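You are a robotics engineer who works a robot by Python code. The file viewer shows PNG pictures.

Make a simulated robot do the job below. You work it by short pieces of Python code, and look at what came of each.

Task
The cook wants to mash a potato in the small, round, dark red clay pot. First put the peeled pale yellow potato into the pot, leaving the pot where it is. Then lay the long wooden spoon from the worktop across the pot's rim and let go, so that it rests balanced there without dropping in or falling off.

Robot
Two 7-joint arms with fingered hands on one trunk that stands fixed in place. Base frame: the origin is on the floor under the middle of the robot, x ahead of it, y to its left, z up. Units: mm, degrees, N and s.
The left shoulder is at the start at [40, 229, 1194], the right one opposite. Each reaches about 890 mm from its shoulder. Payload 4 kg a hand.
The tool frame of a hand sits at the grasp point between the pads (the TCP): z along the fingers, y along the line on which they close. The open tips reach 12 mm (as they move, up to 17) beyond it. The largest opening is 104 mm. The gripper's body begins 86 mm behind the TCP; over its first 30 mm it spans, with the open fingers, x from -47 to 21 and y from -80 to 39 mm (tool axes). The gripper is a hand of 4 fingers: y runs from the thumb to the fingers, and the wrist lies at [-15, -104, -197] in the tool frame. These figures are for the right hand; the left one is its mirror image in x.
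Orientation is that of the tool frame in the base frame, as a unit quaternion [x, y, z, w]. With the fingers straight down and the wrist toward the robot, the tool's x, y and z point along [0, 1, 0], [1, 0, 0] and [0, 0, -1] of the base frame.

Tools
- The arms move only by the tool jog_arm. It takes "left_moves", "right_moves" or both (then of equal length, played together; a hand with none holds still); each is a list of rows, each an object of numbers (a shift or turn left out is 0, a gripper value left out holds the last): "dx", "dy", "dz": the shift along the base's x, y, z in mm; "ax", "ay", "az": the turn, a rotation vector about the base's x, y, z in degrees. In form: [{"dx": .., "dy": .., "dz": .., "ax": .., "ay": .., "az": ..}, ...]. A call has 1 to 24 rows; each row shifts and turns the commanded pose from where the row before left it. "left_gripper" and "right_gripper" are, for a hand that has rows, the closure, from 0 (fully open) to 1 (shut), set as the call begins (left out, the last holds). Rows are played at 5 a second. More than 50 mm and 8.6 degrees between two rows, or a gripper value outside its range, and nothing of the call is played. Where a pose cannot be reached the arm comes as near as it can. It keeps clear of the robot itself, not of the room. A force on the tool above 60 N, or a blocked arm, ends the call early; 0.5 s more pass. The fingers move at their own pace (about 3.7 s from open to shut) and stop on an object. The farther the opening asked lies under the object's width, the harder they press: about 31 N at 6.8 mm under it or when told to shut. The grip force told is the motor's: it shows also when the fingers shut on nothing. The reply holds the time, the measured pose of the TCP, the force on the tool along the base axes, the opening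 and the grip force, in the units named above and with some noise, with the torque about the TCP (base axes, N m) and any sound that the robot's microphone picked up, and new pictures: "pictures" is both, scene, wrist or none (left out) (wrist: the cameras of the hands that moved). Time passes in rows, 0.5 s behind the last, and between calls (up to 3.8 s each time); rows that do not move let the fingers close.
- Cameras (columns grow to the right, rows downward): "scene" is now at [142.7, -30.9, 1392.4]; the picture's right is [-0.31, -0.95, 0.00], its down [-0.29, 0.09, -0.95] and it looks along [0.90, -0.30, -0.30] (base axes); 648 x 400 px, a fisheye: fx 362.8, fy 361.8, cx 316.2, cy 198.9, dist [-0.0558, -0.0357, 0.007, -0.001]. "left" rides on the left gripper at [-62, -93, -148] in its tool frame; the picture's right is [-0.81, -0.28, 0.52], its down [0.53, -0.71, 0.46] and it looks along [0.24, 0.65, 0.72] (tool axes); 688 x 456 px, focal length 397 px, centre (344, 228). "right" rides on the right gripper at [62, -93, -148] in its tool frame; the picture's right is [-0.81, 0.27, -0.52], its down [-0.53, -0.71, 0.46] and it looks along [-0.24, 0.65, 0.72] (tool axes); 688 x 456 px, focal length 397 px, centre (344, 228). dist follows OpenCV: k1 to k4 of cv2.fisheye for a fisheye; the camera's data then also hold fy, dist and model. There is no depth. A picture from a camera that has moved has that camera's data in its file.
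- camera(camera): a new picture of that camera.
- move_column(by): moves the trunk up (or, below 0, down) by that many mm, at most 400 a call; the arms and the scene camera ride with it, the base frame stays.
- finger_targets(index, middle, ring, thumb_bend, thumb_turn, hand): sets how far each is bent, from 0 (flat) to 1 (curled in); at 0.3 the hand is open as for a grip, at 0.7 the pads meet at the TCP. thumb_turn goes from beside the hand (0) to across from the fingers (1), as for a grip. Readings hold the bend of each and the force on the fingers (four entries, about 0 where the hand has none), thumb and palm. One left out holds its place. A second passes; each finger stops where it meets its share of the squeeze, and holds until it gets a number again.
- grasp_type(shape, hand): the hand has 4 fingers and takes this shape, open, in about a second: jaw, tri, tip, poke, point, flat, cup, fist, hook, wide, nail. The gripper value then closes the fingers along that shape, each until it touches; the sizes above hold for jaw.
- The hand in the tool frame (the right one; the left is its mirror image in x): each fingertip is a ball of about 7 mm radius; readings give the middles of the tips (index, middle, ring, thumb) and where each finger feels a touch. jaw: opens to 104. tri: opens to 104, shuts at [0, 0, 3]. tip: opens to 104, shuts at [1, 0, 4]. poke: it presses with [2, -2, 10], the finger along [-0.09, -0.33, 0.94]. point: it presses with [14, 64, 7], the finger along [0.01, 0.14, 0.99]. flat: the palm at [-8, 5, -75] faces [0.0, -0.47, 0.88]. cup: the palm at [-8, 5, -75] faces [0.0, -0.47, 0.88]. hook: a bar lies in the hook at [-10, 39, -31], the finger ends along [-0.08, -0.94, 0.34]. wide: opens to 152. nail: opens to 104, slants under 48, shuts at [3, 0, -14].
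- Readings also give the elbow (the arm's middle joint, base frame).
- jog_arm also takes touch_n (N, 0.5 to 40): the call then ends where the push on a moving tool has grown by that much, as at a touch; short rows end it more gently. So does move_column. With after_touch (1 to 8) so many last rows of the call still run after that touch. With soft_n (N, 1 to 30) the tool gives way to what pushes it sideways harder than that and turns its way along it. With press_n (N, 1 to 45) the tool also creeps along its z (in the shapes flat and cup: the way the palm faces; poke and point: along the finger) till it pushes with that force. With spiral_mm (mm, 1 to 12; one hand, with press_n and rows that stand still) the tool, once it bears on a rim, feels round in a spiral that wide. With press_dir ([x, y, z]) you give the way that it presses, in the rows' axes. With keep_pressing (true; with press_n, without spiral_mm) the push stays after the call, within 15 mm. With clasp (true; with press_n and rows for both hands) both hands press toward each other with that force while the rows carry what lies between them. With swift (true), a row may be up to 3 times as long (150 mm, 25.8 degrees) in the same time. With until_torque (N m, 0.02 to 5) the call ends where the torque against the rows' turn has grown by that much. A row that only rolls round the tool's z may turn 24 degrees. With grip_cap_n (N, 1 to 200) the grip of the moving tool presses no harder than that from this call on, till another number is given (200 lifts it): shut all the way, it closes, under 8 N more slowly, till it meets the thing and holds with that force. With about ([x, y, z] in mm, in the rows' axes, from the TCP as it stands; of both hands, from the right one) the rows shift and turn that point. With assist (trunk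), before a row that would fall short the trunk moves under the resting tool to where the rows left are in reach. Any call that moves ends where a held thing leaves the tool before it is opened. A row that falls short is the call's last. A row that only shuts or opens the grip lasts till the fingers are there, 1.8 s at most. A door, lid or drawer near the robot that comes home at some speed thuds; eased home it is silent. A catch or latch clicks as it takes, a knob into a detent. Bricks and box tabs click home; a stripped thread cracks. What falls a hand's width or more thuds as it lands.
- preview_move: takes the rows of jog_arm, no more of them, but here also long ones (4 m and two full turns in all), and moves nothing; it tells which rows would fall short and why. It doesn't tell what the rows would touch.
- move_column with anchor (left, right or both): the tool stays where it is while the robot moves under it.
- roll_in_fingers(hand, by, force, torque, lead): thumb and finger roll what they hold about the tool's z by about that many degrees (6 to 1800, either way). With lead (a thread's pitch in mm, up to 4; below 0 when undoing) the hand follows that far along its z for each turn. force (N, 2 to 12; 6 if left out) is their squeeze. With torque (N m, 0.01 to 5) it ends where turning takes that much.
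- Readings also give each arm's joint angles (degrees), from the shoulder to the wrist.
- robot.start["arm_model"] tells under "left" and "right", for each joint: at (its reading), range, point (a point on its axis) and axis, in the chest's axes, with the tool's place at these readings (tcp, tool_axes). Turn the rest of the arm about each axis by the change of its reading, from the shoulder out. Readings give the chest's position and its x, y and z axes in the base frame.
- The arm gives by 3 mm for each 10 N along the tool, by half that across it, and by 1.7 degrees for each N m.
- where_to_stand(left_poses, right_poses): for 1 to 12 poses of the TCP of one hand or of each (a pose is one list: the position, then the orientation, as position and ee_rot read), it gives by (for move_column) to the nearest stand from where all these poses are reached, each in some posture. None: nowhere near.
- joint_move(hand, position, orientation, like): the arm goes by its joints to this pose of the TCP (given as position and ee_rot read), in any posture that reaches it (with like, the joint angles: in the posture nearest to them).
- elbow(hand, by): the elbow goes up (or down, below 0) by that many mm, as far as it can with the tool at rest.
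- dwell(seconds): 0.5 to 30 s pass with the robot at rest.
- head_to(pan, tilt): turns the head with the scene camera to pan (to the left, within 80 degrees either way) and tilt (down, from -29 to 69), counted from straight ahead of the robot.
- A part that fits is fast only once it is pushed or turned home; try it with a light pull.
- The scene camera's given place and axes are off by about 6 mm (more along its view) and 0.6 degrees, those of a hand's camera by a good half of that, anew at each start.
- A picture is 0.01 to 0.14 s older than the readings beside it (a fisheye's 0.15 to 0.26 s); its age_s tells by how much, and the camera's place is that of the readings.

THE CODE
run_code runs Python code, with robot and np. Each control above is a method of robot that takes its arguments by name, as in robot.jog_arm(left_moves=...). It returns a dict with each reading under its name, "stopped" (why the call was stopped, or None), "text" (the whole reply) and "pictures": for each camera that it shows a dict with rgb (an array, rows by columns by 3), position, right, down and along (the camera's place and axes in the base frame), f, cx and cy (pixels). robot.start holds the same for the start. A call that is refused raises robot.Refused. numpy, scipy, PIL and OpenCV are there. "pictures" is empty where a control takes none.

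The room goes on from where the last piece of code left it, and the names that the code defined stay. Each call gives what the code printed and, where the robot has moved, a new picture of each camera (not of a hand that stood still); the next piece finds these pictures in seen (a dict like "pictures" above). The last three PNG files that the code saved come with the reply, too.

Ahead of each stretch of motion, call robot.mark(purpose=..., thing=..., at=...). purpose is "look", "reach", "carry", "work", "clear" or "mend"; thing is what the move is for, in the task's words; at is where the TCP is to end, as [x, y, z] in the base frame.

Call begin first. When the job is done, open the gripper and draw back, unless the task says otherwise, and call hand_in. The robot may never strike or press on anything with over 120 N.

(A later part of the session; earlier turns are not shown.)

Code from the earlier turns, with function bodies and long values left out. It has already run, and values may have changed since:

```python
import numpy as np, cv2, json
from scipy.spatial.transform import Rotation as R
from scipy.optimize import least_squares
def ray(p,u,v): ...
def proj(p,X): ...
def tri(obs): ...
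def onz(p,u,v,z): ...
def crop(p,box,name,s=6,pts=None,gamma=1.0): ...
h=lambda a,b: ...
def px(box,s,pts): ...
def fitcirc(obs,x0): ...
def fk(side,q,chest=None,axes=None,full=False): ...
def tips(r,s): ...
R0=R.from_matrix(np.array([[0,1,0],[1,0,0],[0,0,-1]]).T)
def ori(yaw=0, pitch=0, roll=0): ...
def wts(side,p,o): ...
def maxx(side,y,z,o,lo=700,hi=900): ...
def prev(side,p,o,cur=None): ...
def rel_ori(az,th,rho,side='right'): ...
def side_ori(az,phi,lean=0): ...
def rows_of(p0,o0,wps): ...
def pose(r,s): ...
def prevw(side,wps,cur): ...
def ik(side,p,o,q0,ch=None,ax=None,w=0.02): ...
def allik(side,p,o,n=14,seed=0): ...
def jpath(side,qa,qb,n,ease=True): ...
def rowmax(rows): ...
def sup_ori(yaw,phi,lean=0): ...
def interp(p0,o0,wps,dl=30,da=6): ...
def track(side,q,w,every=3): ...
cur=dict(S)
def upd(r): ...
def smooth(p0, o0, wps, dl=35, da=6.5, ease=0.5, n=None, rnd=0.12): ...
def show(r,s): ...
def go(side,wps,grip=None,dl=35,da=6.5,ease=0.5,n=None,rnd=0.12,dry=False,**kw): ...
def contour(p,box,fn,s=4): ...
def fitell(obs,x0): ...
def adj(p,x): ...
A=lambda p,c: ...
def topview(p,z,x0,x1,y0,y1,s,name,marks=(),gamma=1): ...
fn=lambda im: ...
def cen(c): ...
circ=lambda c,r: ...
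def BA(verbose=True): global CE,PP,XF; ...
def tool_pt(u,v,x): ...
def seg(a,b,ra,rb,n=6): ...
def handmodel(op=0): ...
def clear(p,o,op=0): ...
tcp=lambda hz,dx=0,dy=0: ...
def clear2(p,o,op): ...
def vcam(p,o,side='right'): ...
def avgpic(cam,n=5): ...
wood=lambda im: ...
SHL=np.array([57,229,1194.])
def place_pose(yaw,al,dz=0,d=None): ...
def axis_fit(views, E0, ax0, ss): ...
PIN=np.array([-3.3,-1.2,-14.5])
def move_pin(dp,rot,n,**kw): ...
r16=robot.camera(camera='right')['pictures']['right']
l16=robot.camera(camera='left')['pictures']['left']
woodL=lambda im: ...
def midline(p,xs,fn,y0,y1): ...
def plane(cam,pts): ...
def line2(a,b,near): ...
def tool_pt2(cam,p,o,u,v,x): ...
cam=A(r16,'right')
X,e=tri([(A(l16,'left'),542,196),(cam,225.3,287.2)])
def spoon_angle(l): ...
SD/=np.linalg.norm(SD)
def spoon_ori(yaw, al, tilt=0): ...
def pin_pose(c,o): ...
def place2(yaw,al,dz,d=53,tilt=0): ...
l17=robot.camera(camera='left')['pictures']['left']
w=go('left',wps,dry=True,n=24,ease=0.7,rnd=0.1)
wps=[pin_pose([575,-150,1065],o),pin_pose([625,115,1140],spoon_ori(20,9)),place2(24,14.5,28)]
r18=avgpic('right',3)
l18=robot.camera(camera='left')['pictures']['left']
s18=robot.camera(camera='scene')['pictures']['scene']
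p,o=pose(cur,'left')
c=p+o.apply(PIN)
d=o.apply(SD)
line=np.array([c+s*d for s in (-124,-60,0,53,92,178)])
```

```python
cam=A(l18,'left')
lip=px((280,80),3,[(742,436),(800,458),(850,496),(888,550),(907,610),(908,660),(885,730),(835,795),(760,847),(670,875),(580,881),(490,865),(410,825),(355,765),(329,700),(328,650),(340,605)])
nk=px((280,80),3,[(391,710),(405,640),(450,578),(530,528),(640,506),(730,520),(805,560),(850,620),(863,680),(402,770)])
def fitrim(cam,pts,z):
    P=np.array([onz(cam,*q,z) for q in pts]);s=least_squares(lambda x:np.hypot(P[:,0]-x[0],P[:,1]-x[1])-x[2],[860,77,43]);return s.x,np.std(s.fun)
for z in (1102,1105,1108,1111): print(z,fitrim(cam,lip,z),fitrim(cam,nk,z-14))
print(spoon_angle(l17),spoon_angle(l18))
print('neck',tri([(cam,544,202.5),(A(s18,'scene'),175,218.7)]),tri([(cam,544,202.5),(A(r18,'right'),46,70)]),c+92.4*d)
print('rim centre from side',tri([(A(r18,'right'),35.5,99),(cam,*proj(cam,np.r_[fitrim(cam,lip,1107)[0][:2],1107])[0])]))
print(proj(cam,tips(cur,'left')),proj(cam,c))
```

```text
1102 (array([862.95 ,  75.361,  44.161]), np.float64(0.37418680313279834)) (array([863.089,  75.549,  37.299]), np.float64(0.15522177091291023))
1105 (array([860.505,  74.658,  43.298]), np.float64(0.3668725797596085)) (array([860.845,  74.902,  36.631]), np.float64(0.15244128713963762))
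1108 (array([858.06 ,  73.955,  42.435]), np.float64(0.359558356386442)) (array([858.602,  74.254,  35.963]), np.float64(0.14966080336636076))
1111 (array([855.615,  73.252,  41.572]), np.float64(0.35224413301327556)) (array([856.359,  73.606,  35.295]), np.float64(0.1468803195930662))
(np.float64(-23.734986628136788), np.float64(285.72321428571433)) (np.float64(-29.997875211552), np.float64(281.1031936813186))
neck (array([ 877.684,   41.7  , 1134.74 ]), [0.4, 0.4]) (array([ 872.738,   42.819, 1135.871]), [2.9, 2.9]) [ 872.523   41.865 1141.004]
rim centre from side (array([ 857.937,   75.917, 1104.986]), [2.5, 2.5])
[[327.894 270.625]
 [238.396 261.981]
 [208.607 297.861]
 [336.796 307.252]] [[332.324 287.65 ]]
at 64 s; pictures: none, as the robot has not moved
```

```python
def spoon_dir(l,uv):
    p,o=pose(cur,'left');oo,dd=ray(A(l,'left'),*uv);oo=o.inv().apply(oo-p);dd=o.inv().apply(dd)
    Xn=oo+dd*(-6.0-oo[1])/dd[1];v=Xn-PIN;return v/np.linalg.norm(v),np.linalg.norm(v)
SD,L=spoon_dir(l18,(544,202.5));print(SD,L,o.apply(SD),c+L*o.apply(SD))
SD=o.inv().apply(np.array([874.3,41.5,1137])-c);SD/=np.linalg.norm(SD);print(SD)
PP[:3]=[859.5,74.5,1106]
tgt=place2(24,15,3.5,d=55,tilt=-0.5)
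tx=prevw('left',[tgt,place2(24,15,-2,d=55)],cur);print(tx)
if 'every row' in tx:
    r=go('left',[place2(24,15,16,d=55,tilt=-0.5),tgt],dl=4,ease=0.5,touch_n=2.5)
    r19=avgpic('right',3);l19=robot.camera(camera='left')['pictures']['left'];s19=robot.camera(camera='scene')['pictures']['scene']
    p,o=pose(cur,'left');c=p+o.apply(PIN);d=o.apply(SD);print(c,d)
    line=np.array([c+s*d for s in (-124,-60,0,55,92,178)])
    crop(r19,(0,55,110,145),'b.png',10,proj(A(r19,'right'),line),gamma=.8)
    crop(l19,(280,120,688,420),'a.png',3,np.r_[proj(A(l19,'left'),line),proj(A(l19,'left'),circ(PP[:3],43))],gamma=.6)
    crop(s19,(90,190,220,290),'c.png',8,proj(A(s19,'scene'),line),gamma=.7)
```

```text
[-0.974 -0.051  0.221] 93.7674871375402 [ 0.42  -0.906 -0.039] [ 874.376   41.284 1137.712]
[-0.972 -0.053  0.228]
every row is in reach
left fingertips at the last pose, as now bent (base frame): [[848.0, 128.0, 1112.0], [818.0, 139.0, 1149.0], [809.0, 151.0, 1143.0], [829.0, 119.0, 1109.0]]
8 rows [ 3.8  0.7 24.8  2.4]
stopped None t 66.4
  position [844.1, 126.8, 1103.6]
  ee_rot [0.528, 0.831, 0.049, 0.166]
  force [-0.3, -0.1, -1.2]
  ft_torque [0.01, 0.02, 0.0]
  width 6.6
  gripper_force 7.8
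  bend [0.75, 1.0, 0.97, 0.5, 1.0]
  finger forces [7.8, 0.0, 0.0, 0.0, 7.9, 0.1]
  fingertips [[-3.0, 9.2, -12.8], [8.6, -1.6, -59.0], [24.9, -6.9, -57.8], [-3.4, -12.0, -16.4]]
  joint angles [92.7, 8.1, -77.8, 39.8, 41.8, -62.4, 67.9]
 chest [15.8, 0.6, 1193.0]
 * left_touch: [[-3.1, 5.3, -14.2], -, -, [-3.1, -7.6, -15.3]]
 * left joints allow a turn about the tool's z of: [50.0, -10.0]
[ 839.588  124.686 1117.663] [ 0.405 -0.914 -0.01 ]
at 66 s; pictures: scene, left, b.png, a.png, c.png
```

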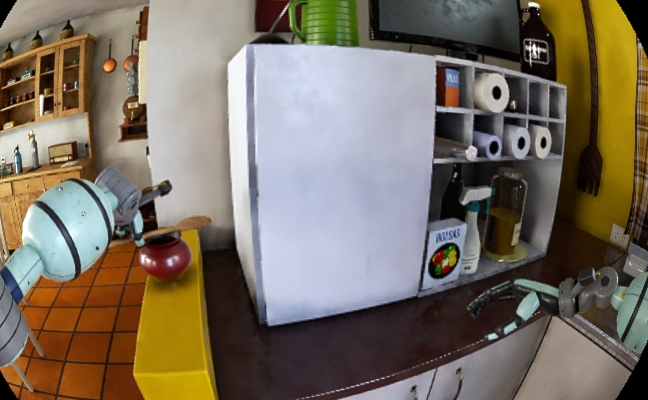

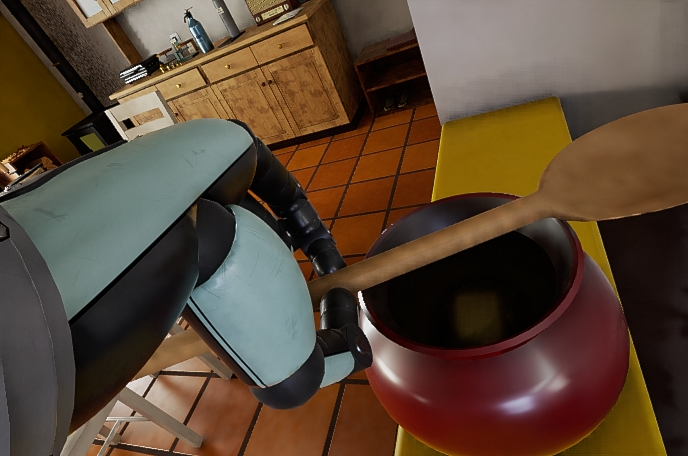

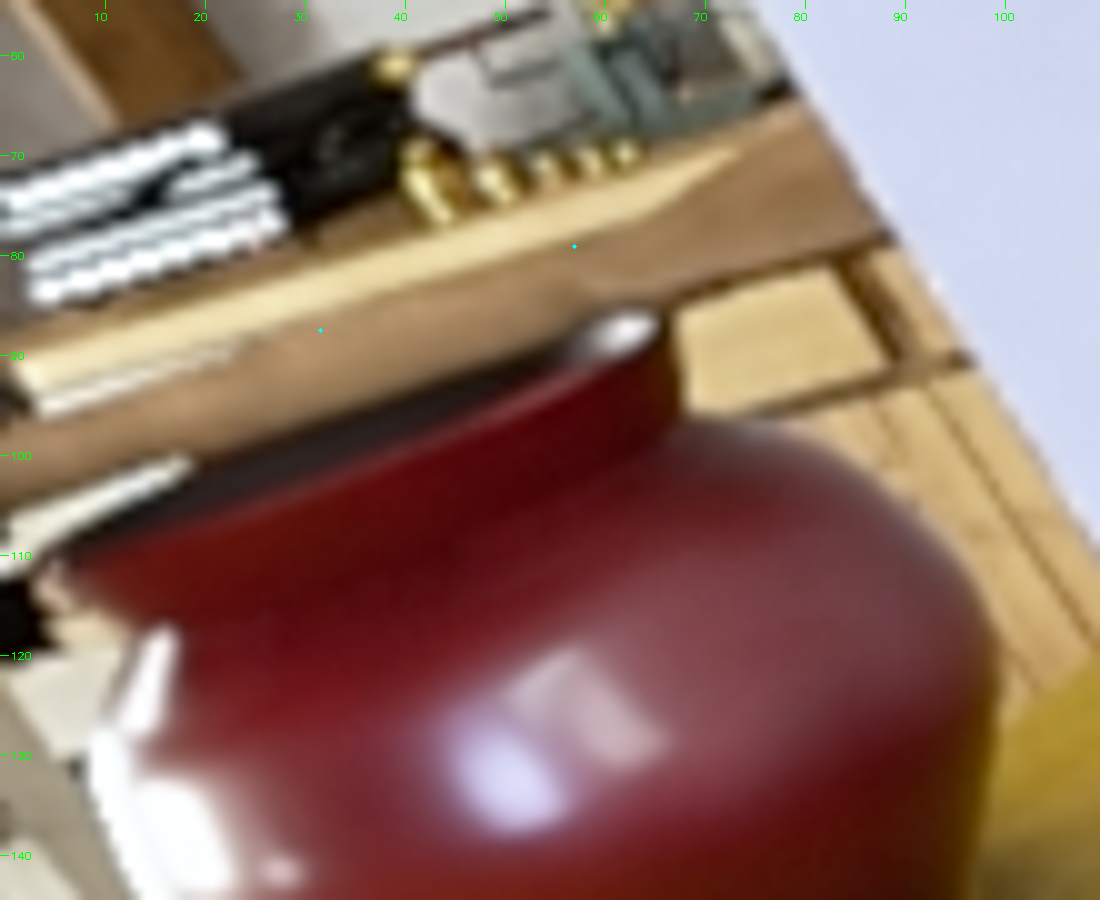

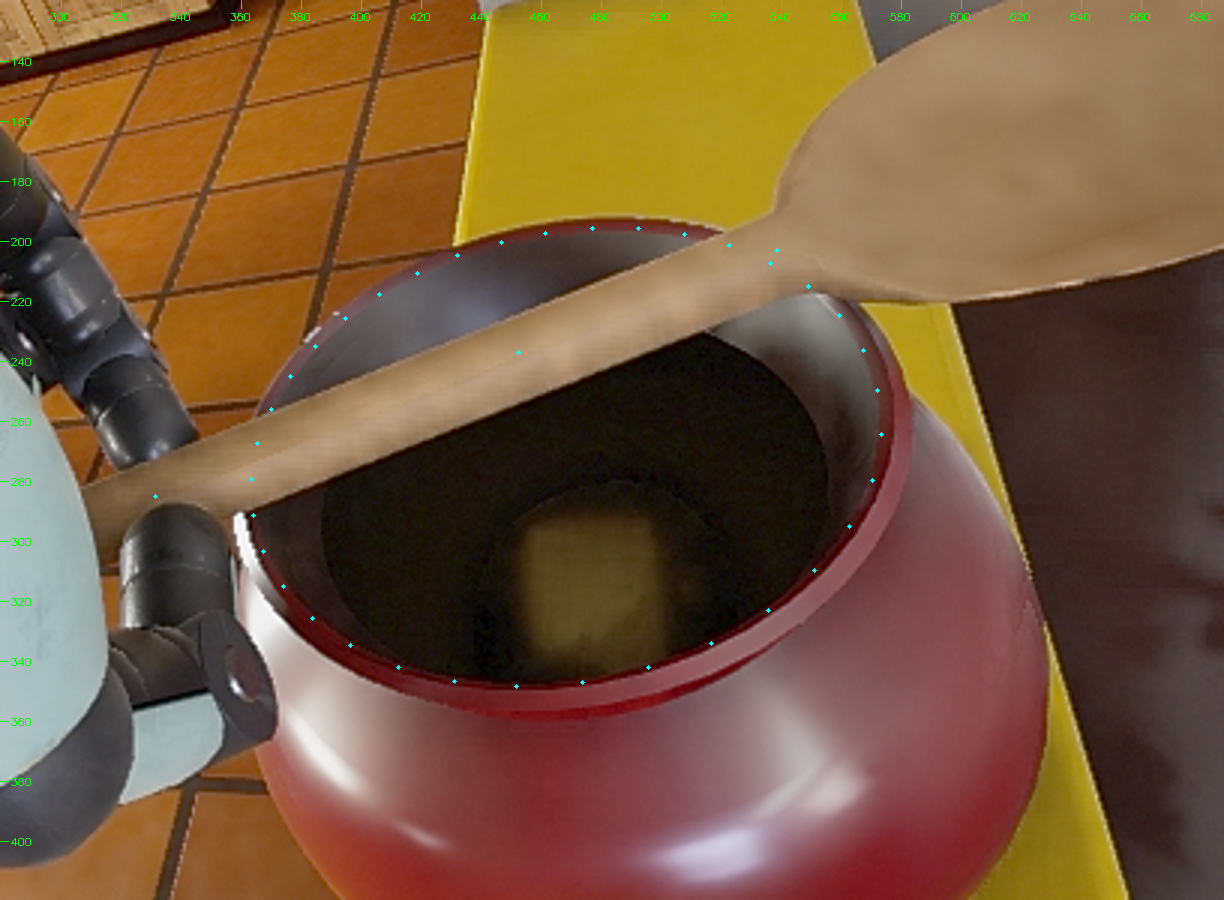

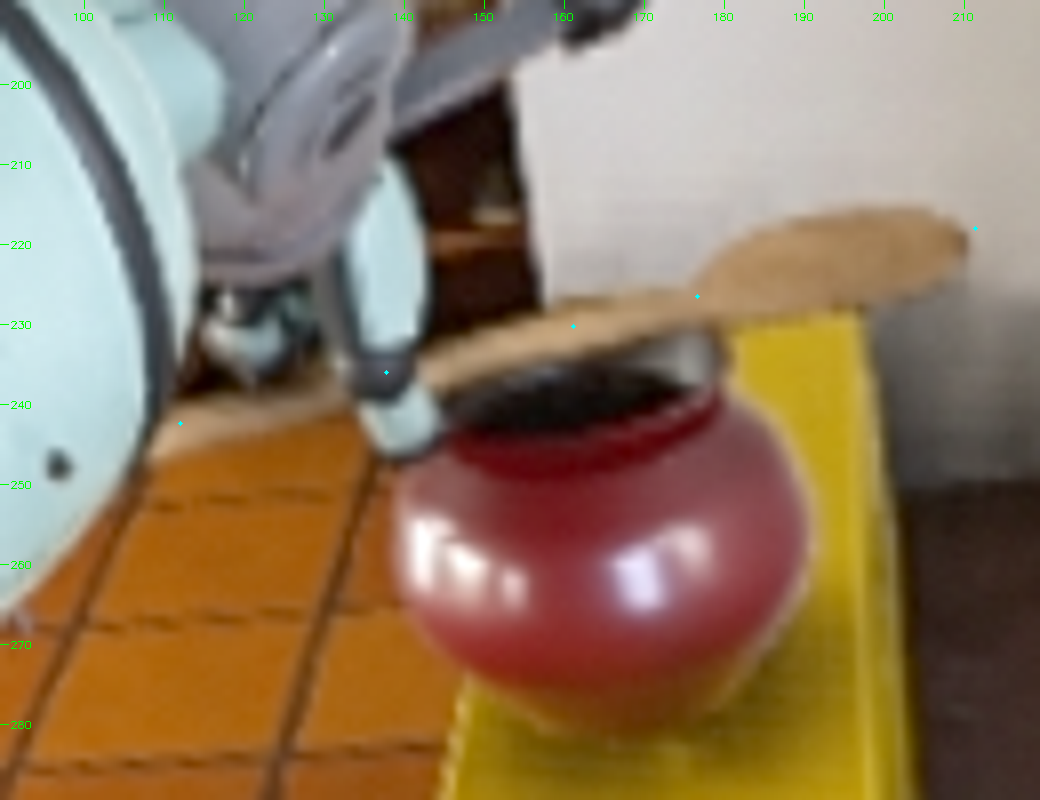

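```python
p,o=pose(cur,'left');c=p+o.apply(PIN)
fwd=np.array([np.cos(np.radians(24)),np.sin(np.radians(24)),0])
o2=R.from_rotvec(np.radians(-1.0)*fwd)*o
w=[pin_pose(c-1.5*fwd+[0,0,-0.7],o2),pin_pose(c-2.8*fwd+[0,0,-1.7],o2)]+[pin_pose(c-2.8*fwd+[0,0,-z],o2) for z in (2.7,3.6,4.4,5.2,5.8)]
r=upd(robot.jog_arm(left_moves=rows_of(p,o,w),touch_n=1.8));show(r,'left')
def look(tag=''):
    global rr,ll,ss
    rr=avgpic('right',3);ll=robot.camera(camera='left')['pictures']['left'];ss=robot.camera(camera='scene')['pictures']['scene']
    crop(rr,(0,55,110,145),'b.png',10,gamma=.8);crop(ll,(280,90,688,420),'a.png',3,gamma=.6);crop(ss,(70,190,230,290),'c.png',7,gamma=.7)
look();p,o=pose(cur,'left');print(p+o.apply(PIN),o.apply(SD))
```

```text
stopped stopped in row 7 (left hand): the force on the tool changed by as much as was asked; the commanded pose now lies on the row's line, as far along as the tool got t 68.3
  position [841.5, 124.9, 1099.7]
  ee_rot [0.525, 0.832, 0.045, 0.172]
  force [-0.9, 0.8, 0.0]
  ft_torque [0.01, -0.02, -0.02]
  width 6.5
  gripper_force 8.4
  bend [0.75, 1.0, 0.97, 0.5, 1.0]
  finger forces [8.4, 0.0, 0.0, 0.0, 8.5, 0.0]
  fingertips [[-4.5, 9.0, -13.9], [8.6, -1.6, -59.0], [24.9, -6.9, -57.8], [-3.4, -12.0, -16.4]]
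  joint angles [91.9, 9.4, -77.7, 42.6, 41.1, -62.6, 70.0]
 chest [15.4, 0.6, 1193.0]
 * left_touch: [[-3.2, 4.6, -14.1], -, -, [-3.8, -7.1, -16.8]]
 * left joints allow a turn about the tool's z of: [50.0, -10.0]
 * stopped in row 7 (left hand): the force on the tool changed by as much as was asked; the commanded pose now lies on the row's line, as far along as the tool got
[ 836.916  122.965 1113.765] [ 0.409 -0.912  0.005]
at 68 s; pictures: scene, left, b.png, a.png, c.png
```

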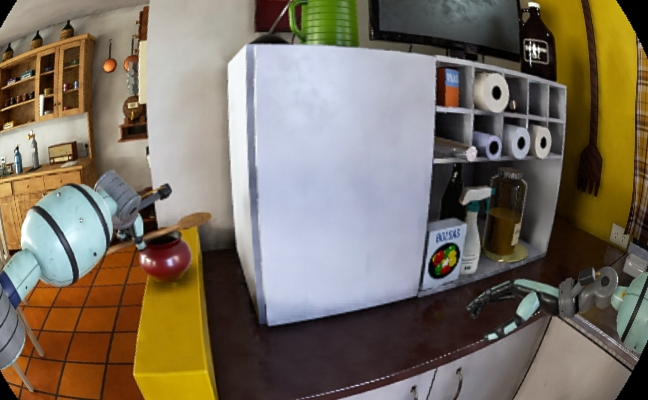

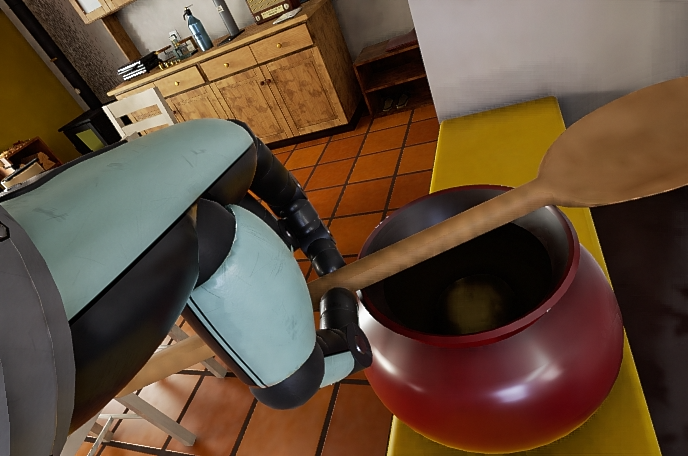

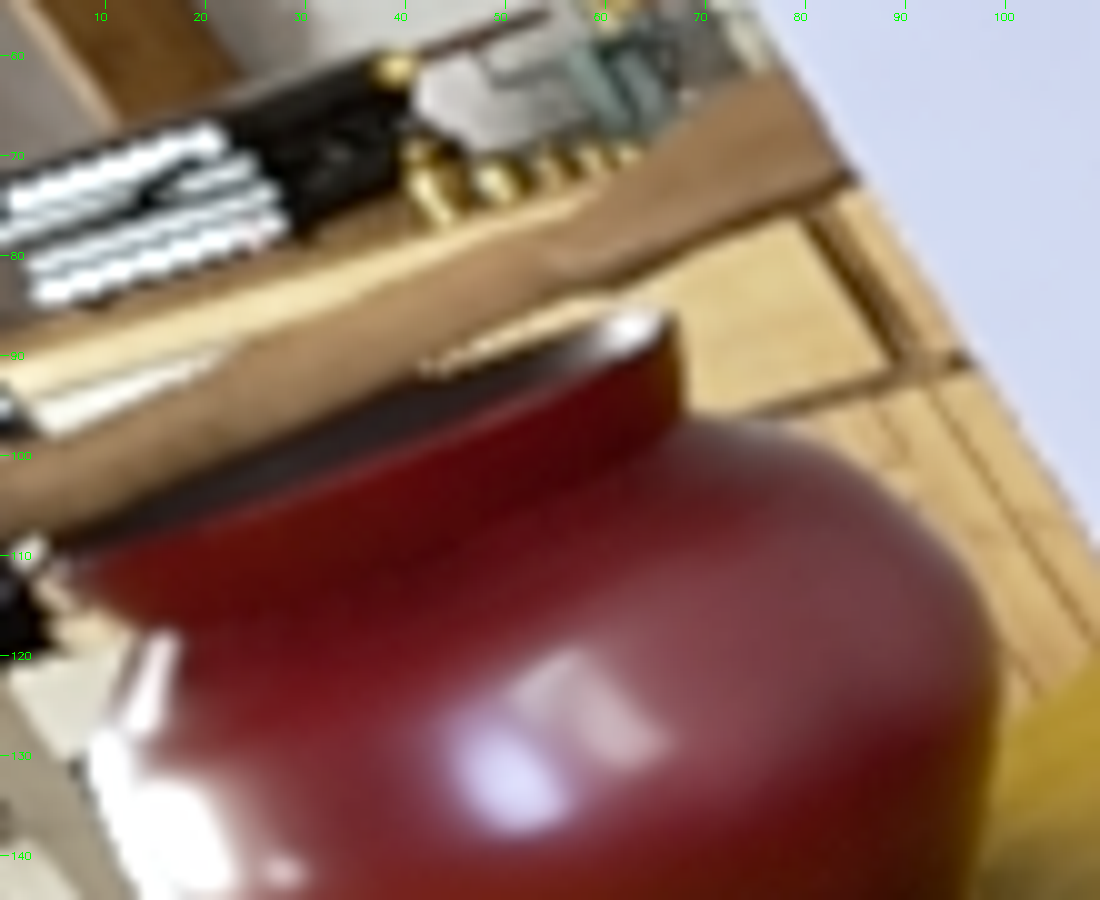

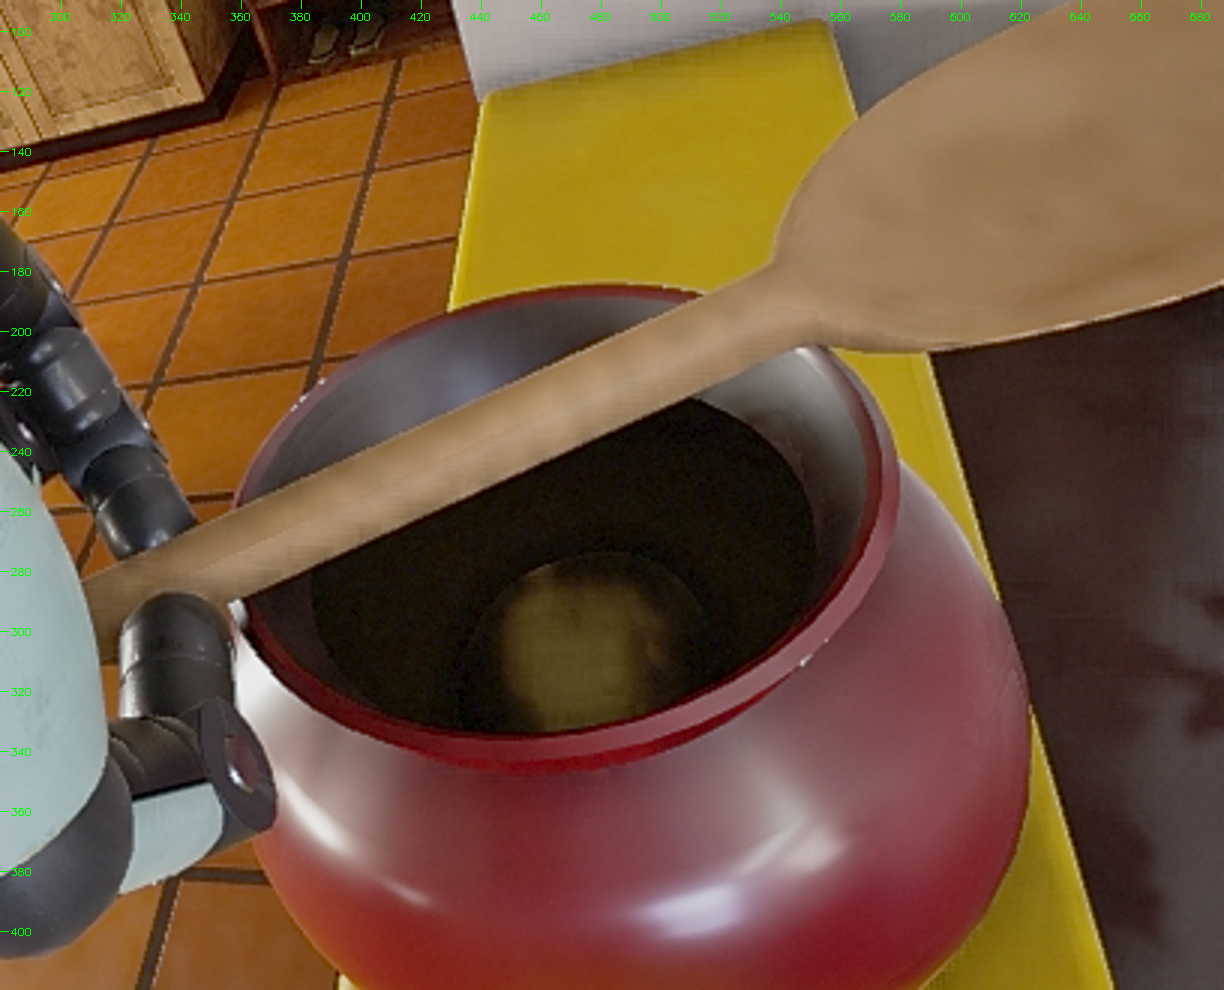

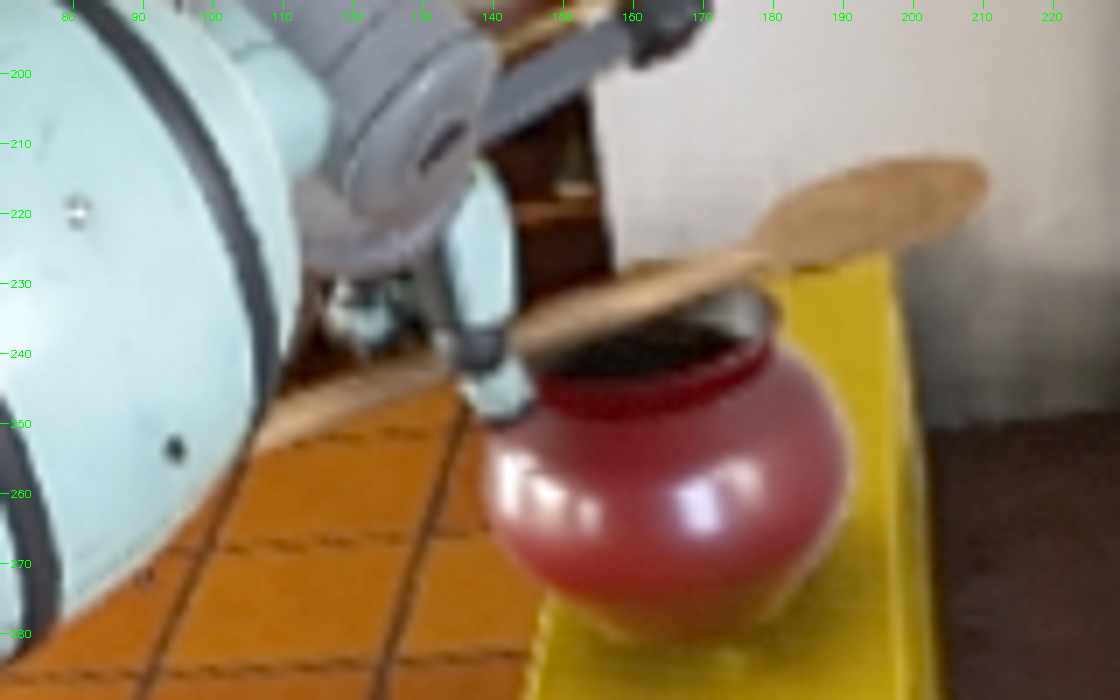

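```python
p,o=pose(cur,'left');c=p+o.apply(PIN)
sd,L=spoon_dir(ll,(543.5,186.5));print(o.apply(sd),L,np.degrees(np.arcsin(o.apply(sd)[2])))
r=move_pin([0,0,0.8],4.2*fwd,6)
look();p,o=pose(cur,'left');print(p+o.apply(PIN),o.apply(sd))
```

```text
[ 0.386 -0.917  0.096] 93.4992973872634 5.527214346282655
stopped None t 69.8
  position [840.8, 126.0, 1099.3]
  ee_rot [0.533, 0.832, 0.063, 0.145]
  force [0.0, 0.8, 1.1]
  ft_torque [0.02, 0.0, -0.01]
  width 6.5
  gripper_force 8.5
  bend [0.75, 1.0, 0.97, 0.5, 1.0]
  finger forces [8.3, 0.0, 0.0, 0.0, 8.5, 0.0]
  fingertips [[-4.5, 9.0, -13.9], [8.6, -1.6, -59.0], [24.9, -6.9, -57.8], [-3.4, -12.0, -16.4]]
  joint angles [92.8, 7.1, -78.3, 38.9, 41.3, -63.8, 66.2]
 chest [15.5, 0.6, 1193.1]
 * left_touch: [[-3.8, 4.8, -14.2], -, -, [-2.6, -7.0, -15.7]]
 * left joints allow a turn about the tool's z of: [50.0, 0.0]
[ 836.581  123.227 1113.339] [ 0.384 -0.923  0.03 ]
at 70 s; pictures: scene, left, b.png, a.png, c.png
```

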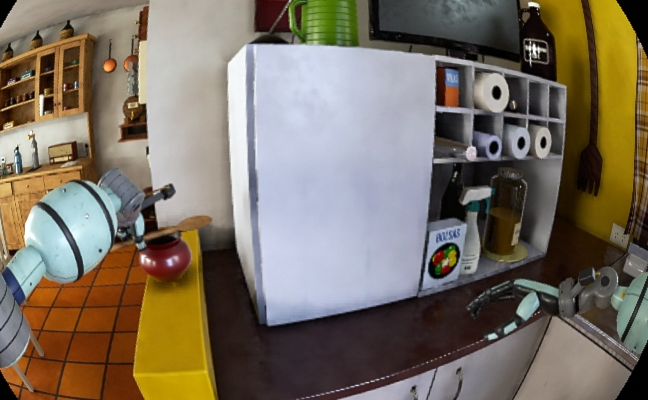

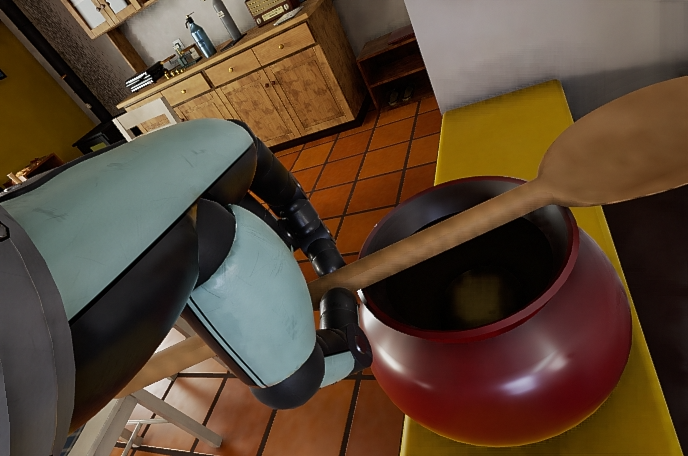

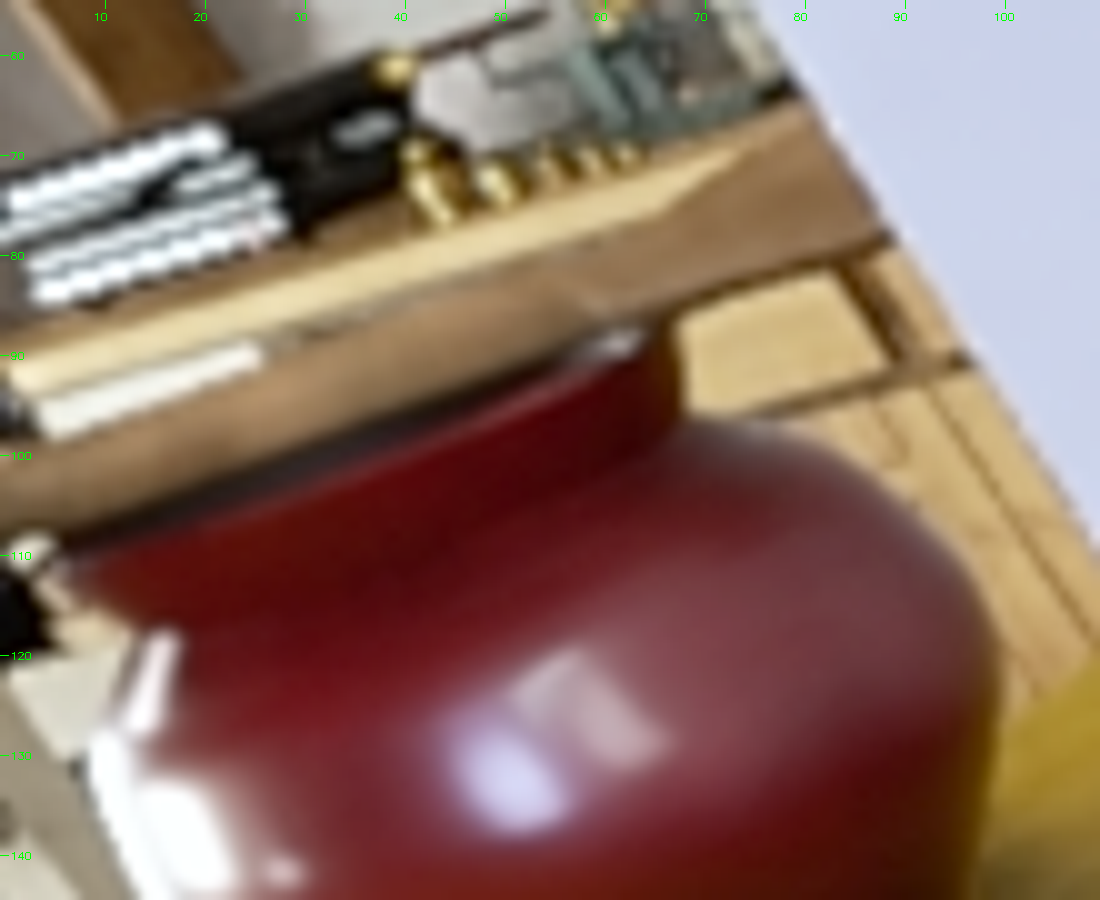

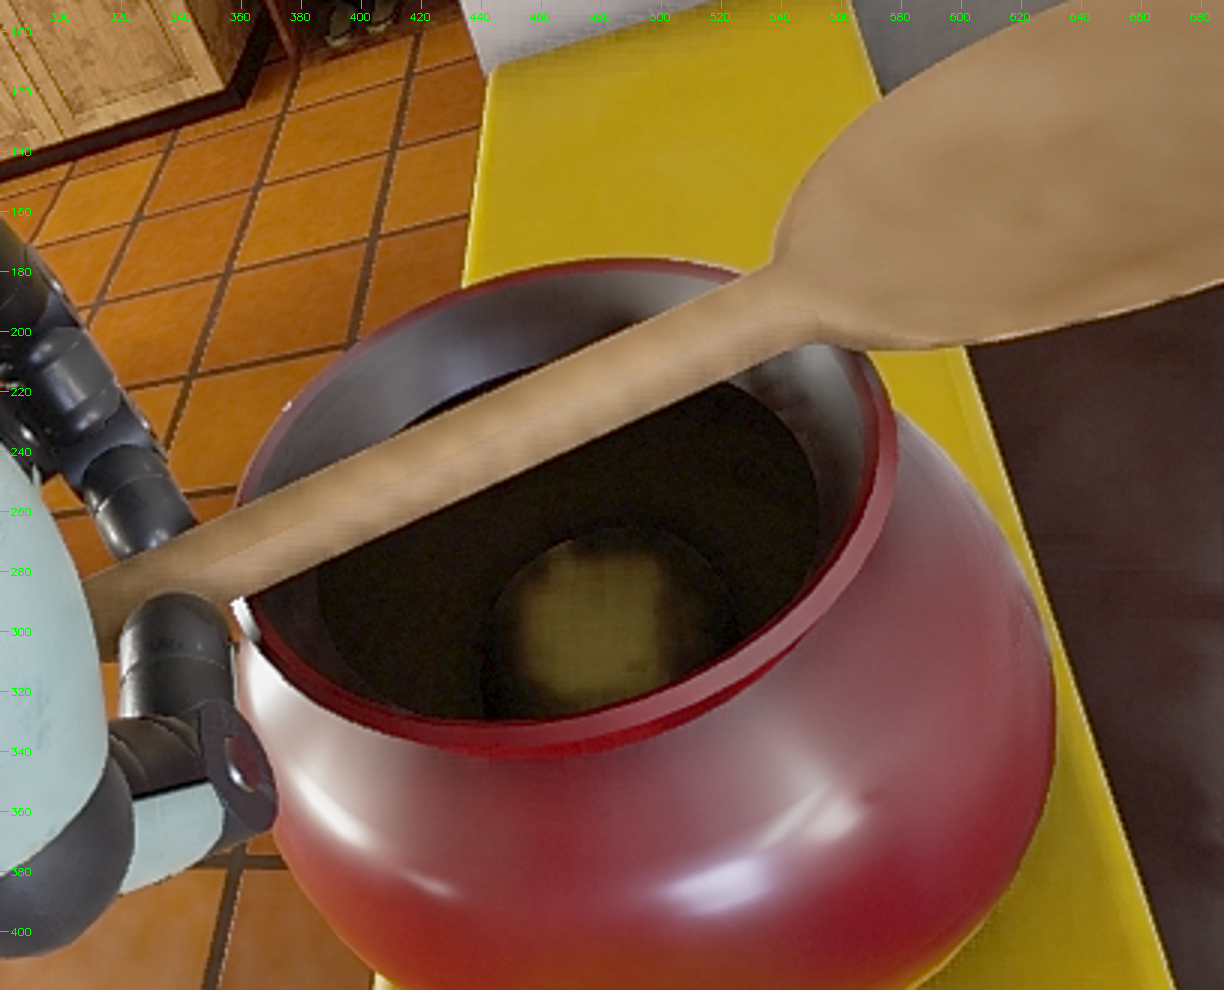

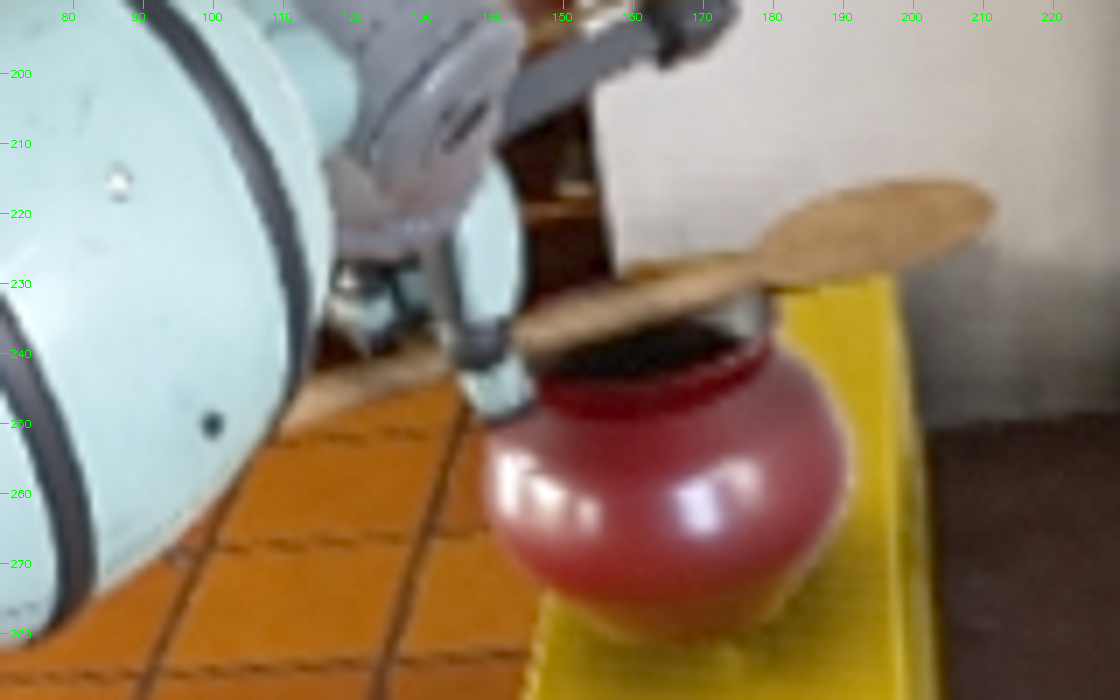

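```python
robot.mark(purpose='clear',thing='long wooden spoon',at=[700.,190.,1200.])
r=upd(robot.jog_arm(left_moves=[{'dz':0.0}]*3,left_gripper=0.76));show(r,'left')
look()
```

```text
stopped None t 71.4
  position [841.0, 126.2, 1099.2]
  ee_rot [0.533, 0.831, 0.062, 0.145]
  force [-0.3, -0.1, 0.9]
  ft_torque [0.0, 0.04, -0.02]
  width 26.1
  gripper_force 0.0
  bend [0.71, 0.93, 0.95, 0.5, 1.0]
  finger forces [0.0, 0.1, 0.0, 0.0, 0.1, 0.0]
  fingertips [[-2.1, 20.2, -14.2], [8.5, -3.9, -47.7], [25.4, -8.0, -57.4], [-1.7, -21.6, -15.0]]
  joint angles [92.8, 7.1, -78.3, 38.9, 41.3, -63.8, 66.3]
 chest [15.6, 0.6, 1193.0]
 * left_mean force: [-0.07, -0.11, 0.1]
 * right_mean force: [-0.01, -0.14, 0.06]
 * left joints allow a turn about the tool's z of: [50.0, 0.0]
at 71 s; pictures: scene, left, b.png, a.png, c.png
```

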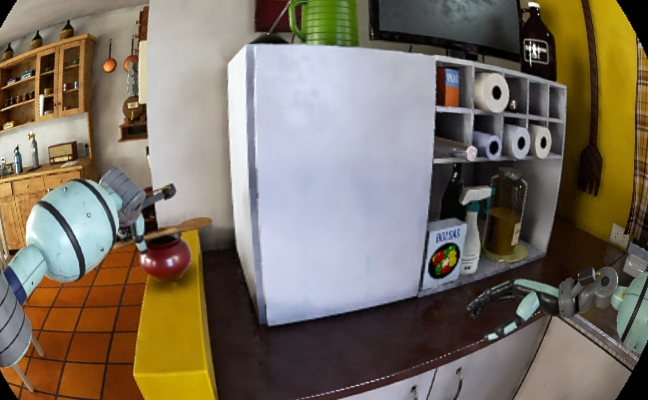

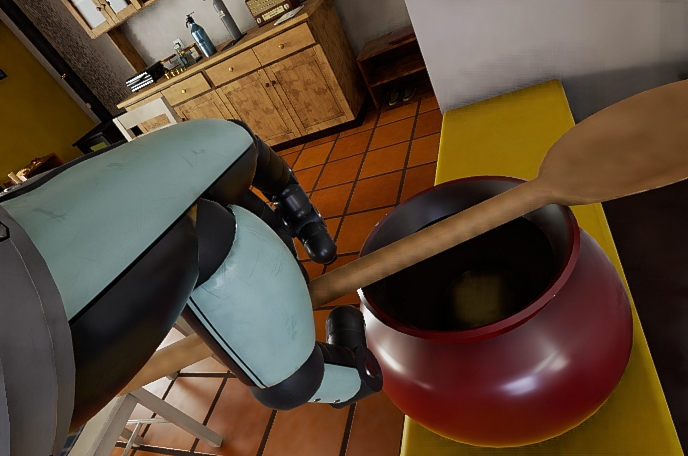

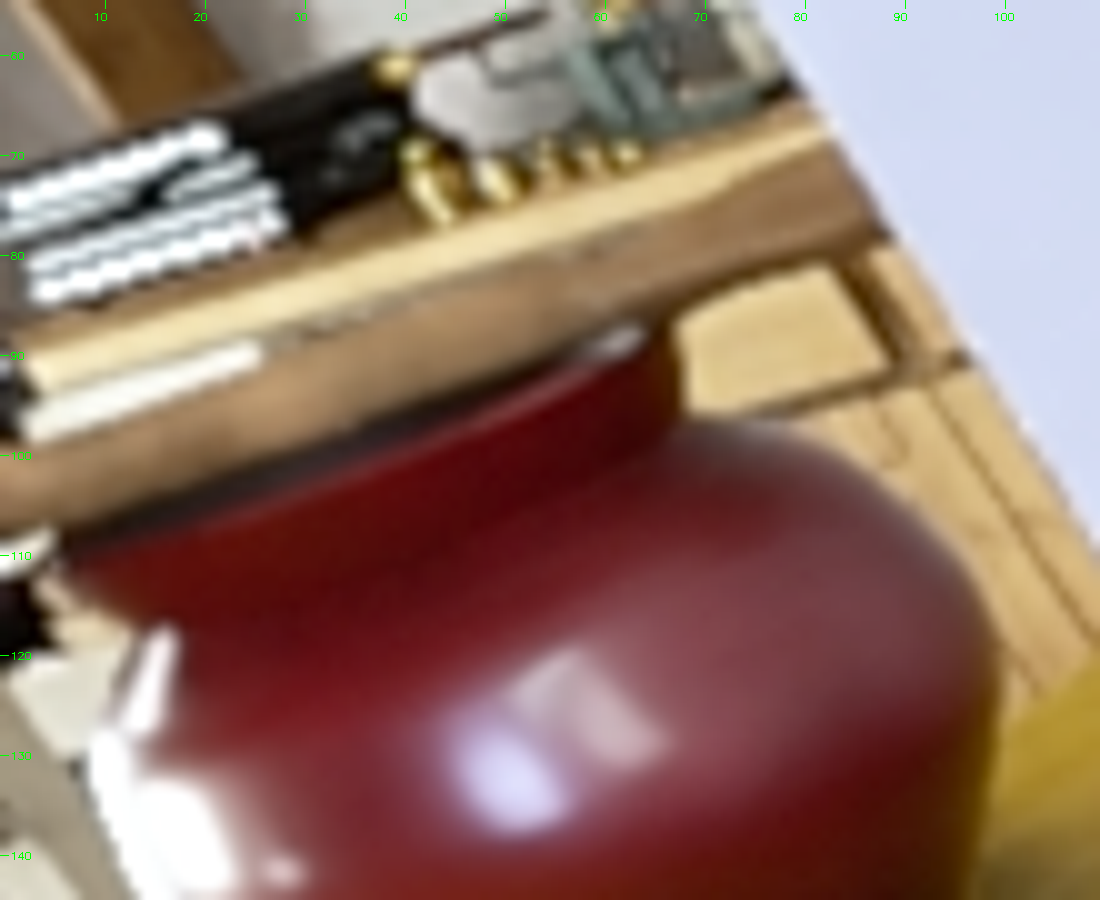

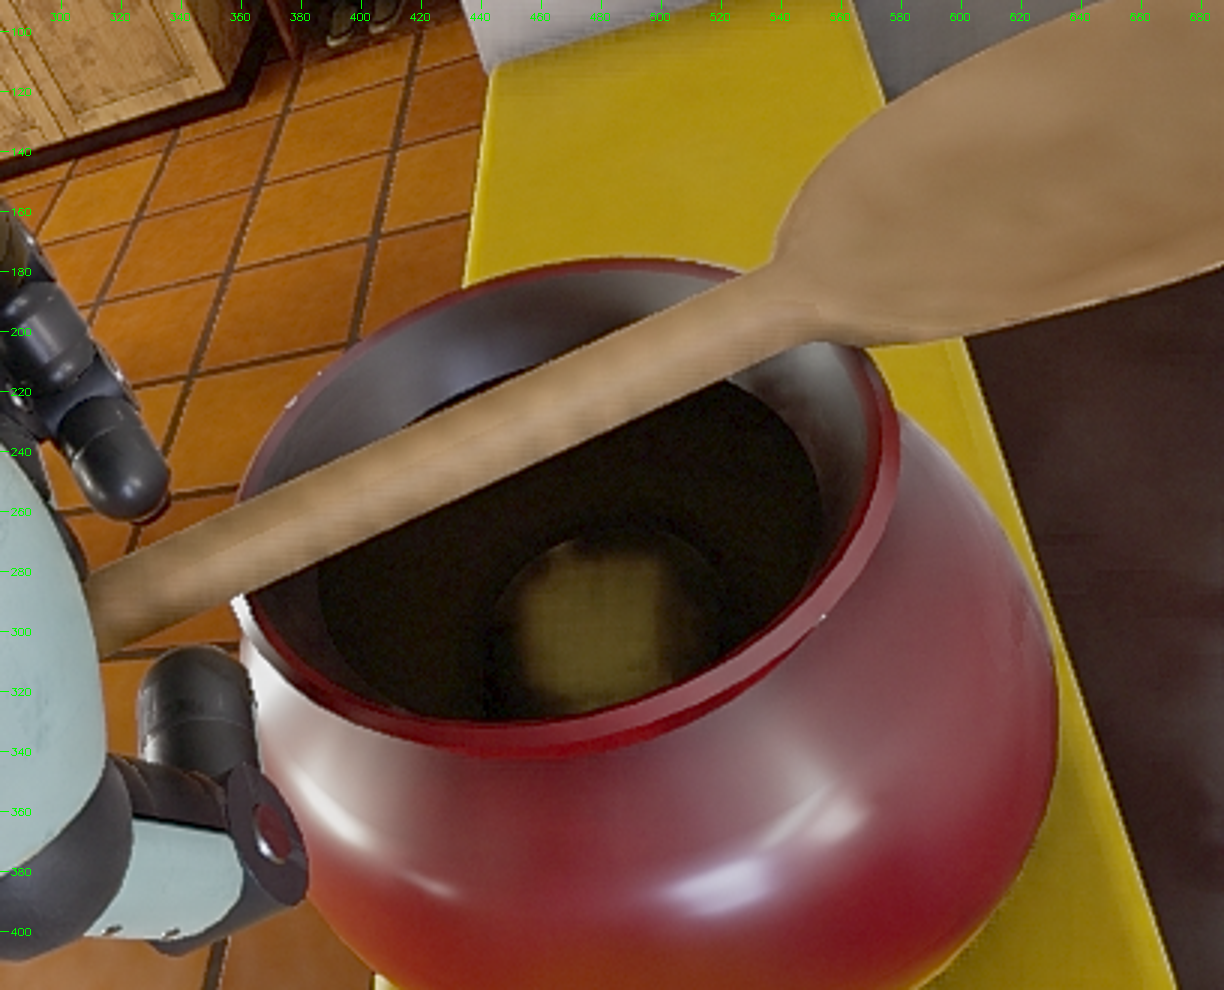

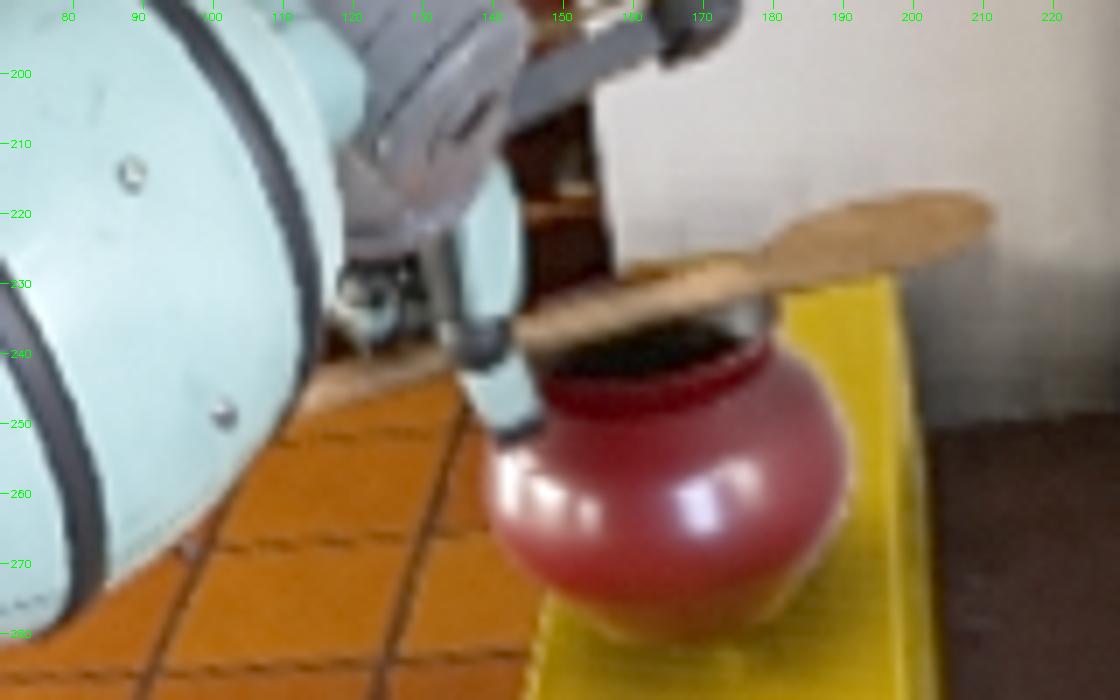

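```python
p,o=pose(cur,'left');up=-o.apply([0,0,1])
w=[(p+up*s,o) for s in (2,7,15,27,43,62)]
end=np.array([640,200,1215.]);a=w[-1][0];b=a+up*45
for s in (0.18,0.36,0.52,0.66,0.79,0.9,0.97,1.0): w.append(((1-s)**2*a+2*s*(1-s)*b+s*s*end,o))
rows=rows_of(p,o,w);print(rowmax(rows))
tx=robot.preview_move(left_moves=rows)['text'];print(tx)
if 'every row' in tx:
    robot.mark(purpose='clear',thing='long wooden spoon',at=[float(x) for x in end])
    r=upd(robot.jog_arm(left_moves=rows,left_gripper=0.0));show(r,'left')
    r_prev=rr;look()
    crop(ll,(330,120,688,400),'a.png',3,gamma=.6)
```

```text
(np.float64(35.64681762341366), np.float64(0.0), np.float64(271.3719713459887), np.float64(0.0))
every row is in reach
left fingertips at the last pose, as now bent (base frame): [[653.0, 206.0, 1234.0], [617.0, 208.0, 1258.0], [606.0, 221.0, 1262.0], [617.0, 189.0, 1224.0]]
stopped None t 74.6
  position [639.1, 198.9, 1214.8]
  ee_rot [0.532, 0.831, 0.066, 0.147]
  force [-0.7, -0.8, 0.0]
  ft_torque [0.02, -0.02, -0.03]
  width 90.6
  gripper_force 0.1
  bend [0.31, 0.93, 0.95, 0.34, 0.97]
  finger forces [0.1, 0.0, 0.1, 0.0, 0.0, 0.0]
  fingertips [[0.4, 58.9, 1.9], [9.1, -4.2, -47.0], [25.4, -8.0, -57.4], [0.7, -59.8, 1.1]]
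  joint angles [99.5, 40.1, -71.0, 101.9, 49.6, -96.4, 79.4]
 chest [15.5, 0.7, 1193.1]
 * left joints allow a turn about the tool's z of: [160.0, -120.0]
at 77 s; pictures: scene, left, b.png, c.png, a.png
```

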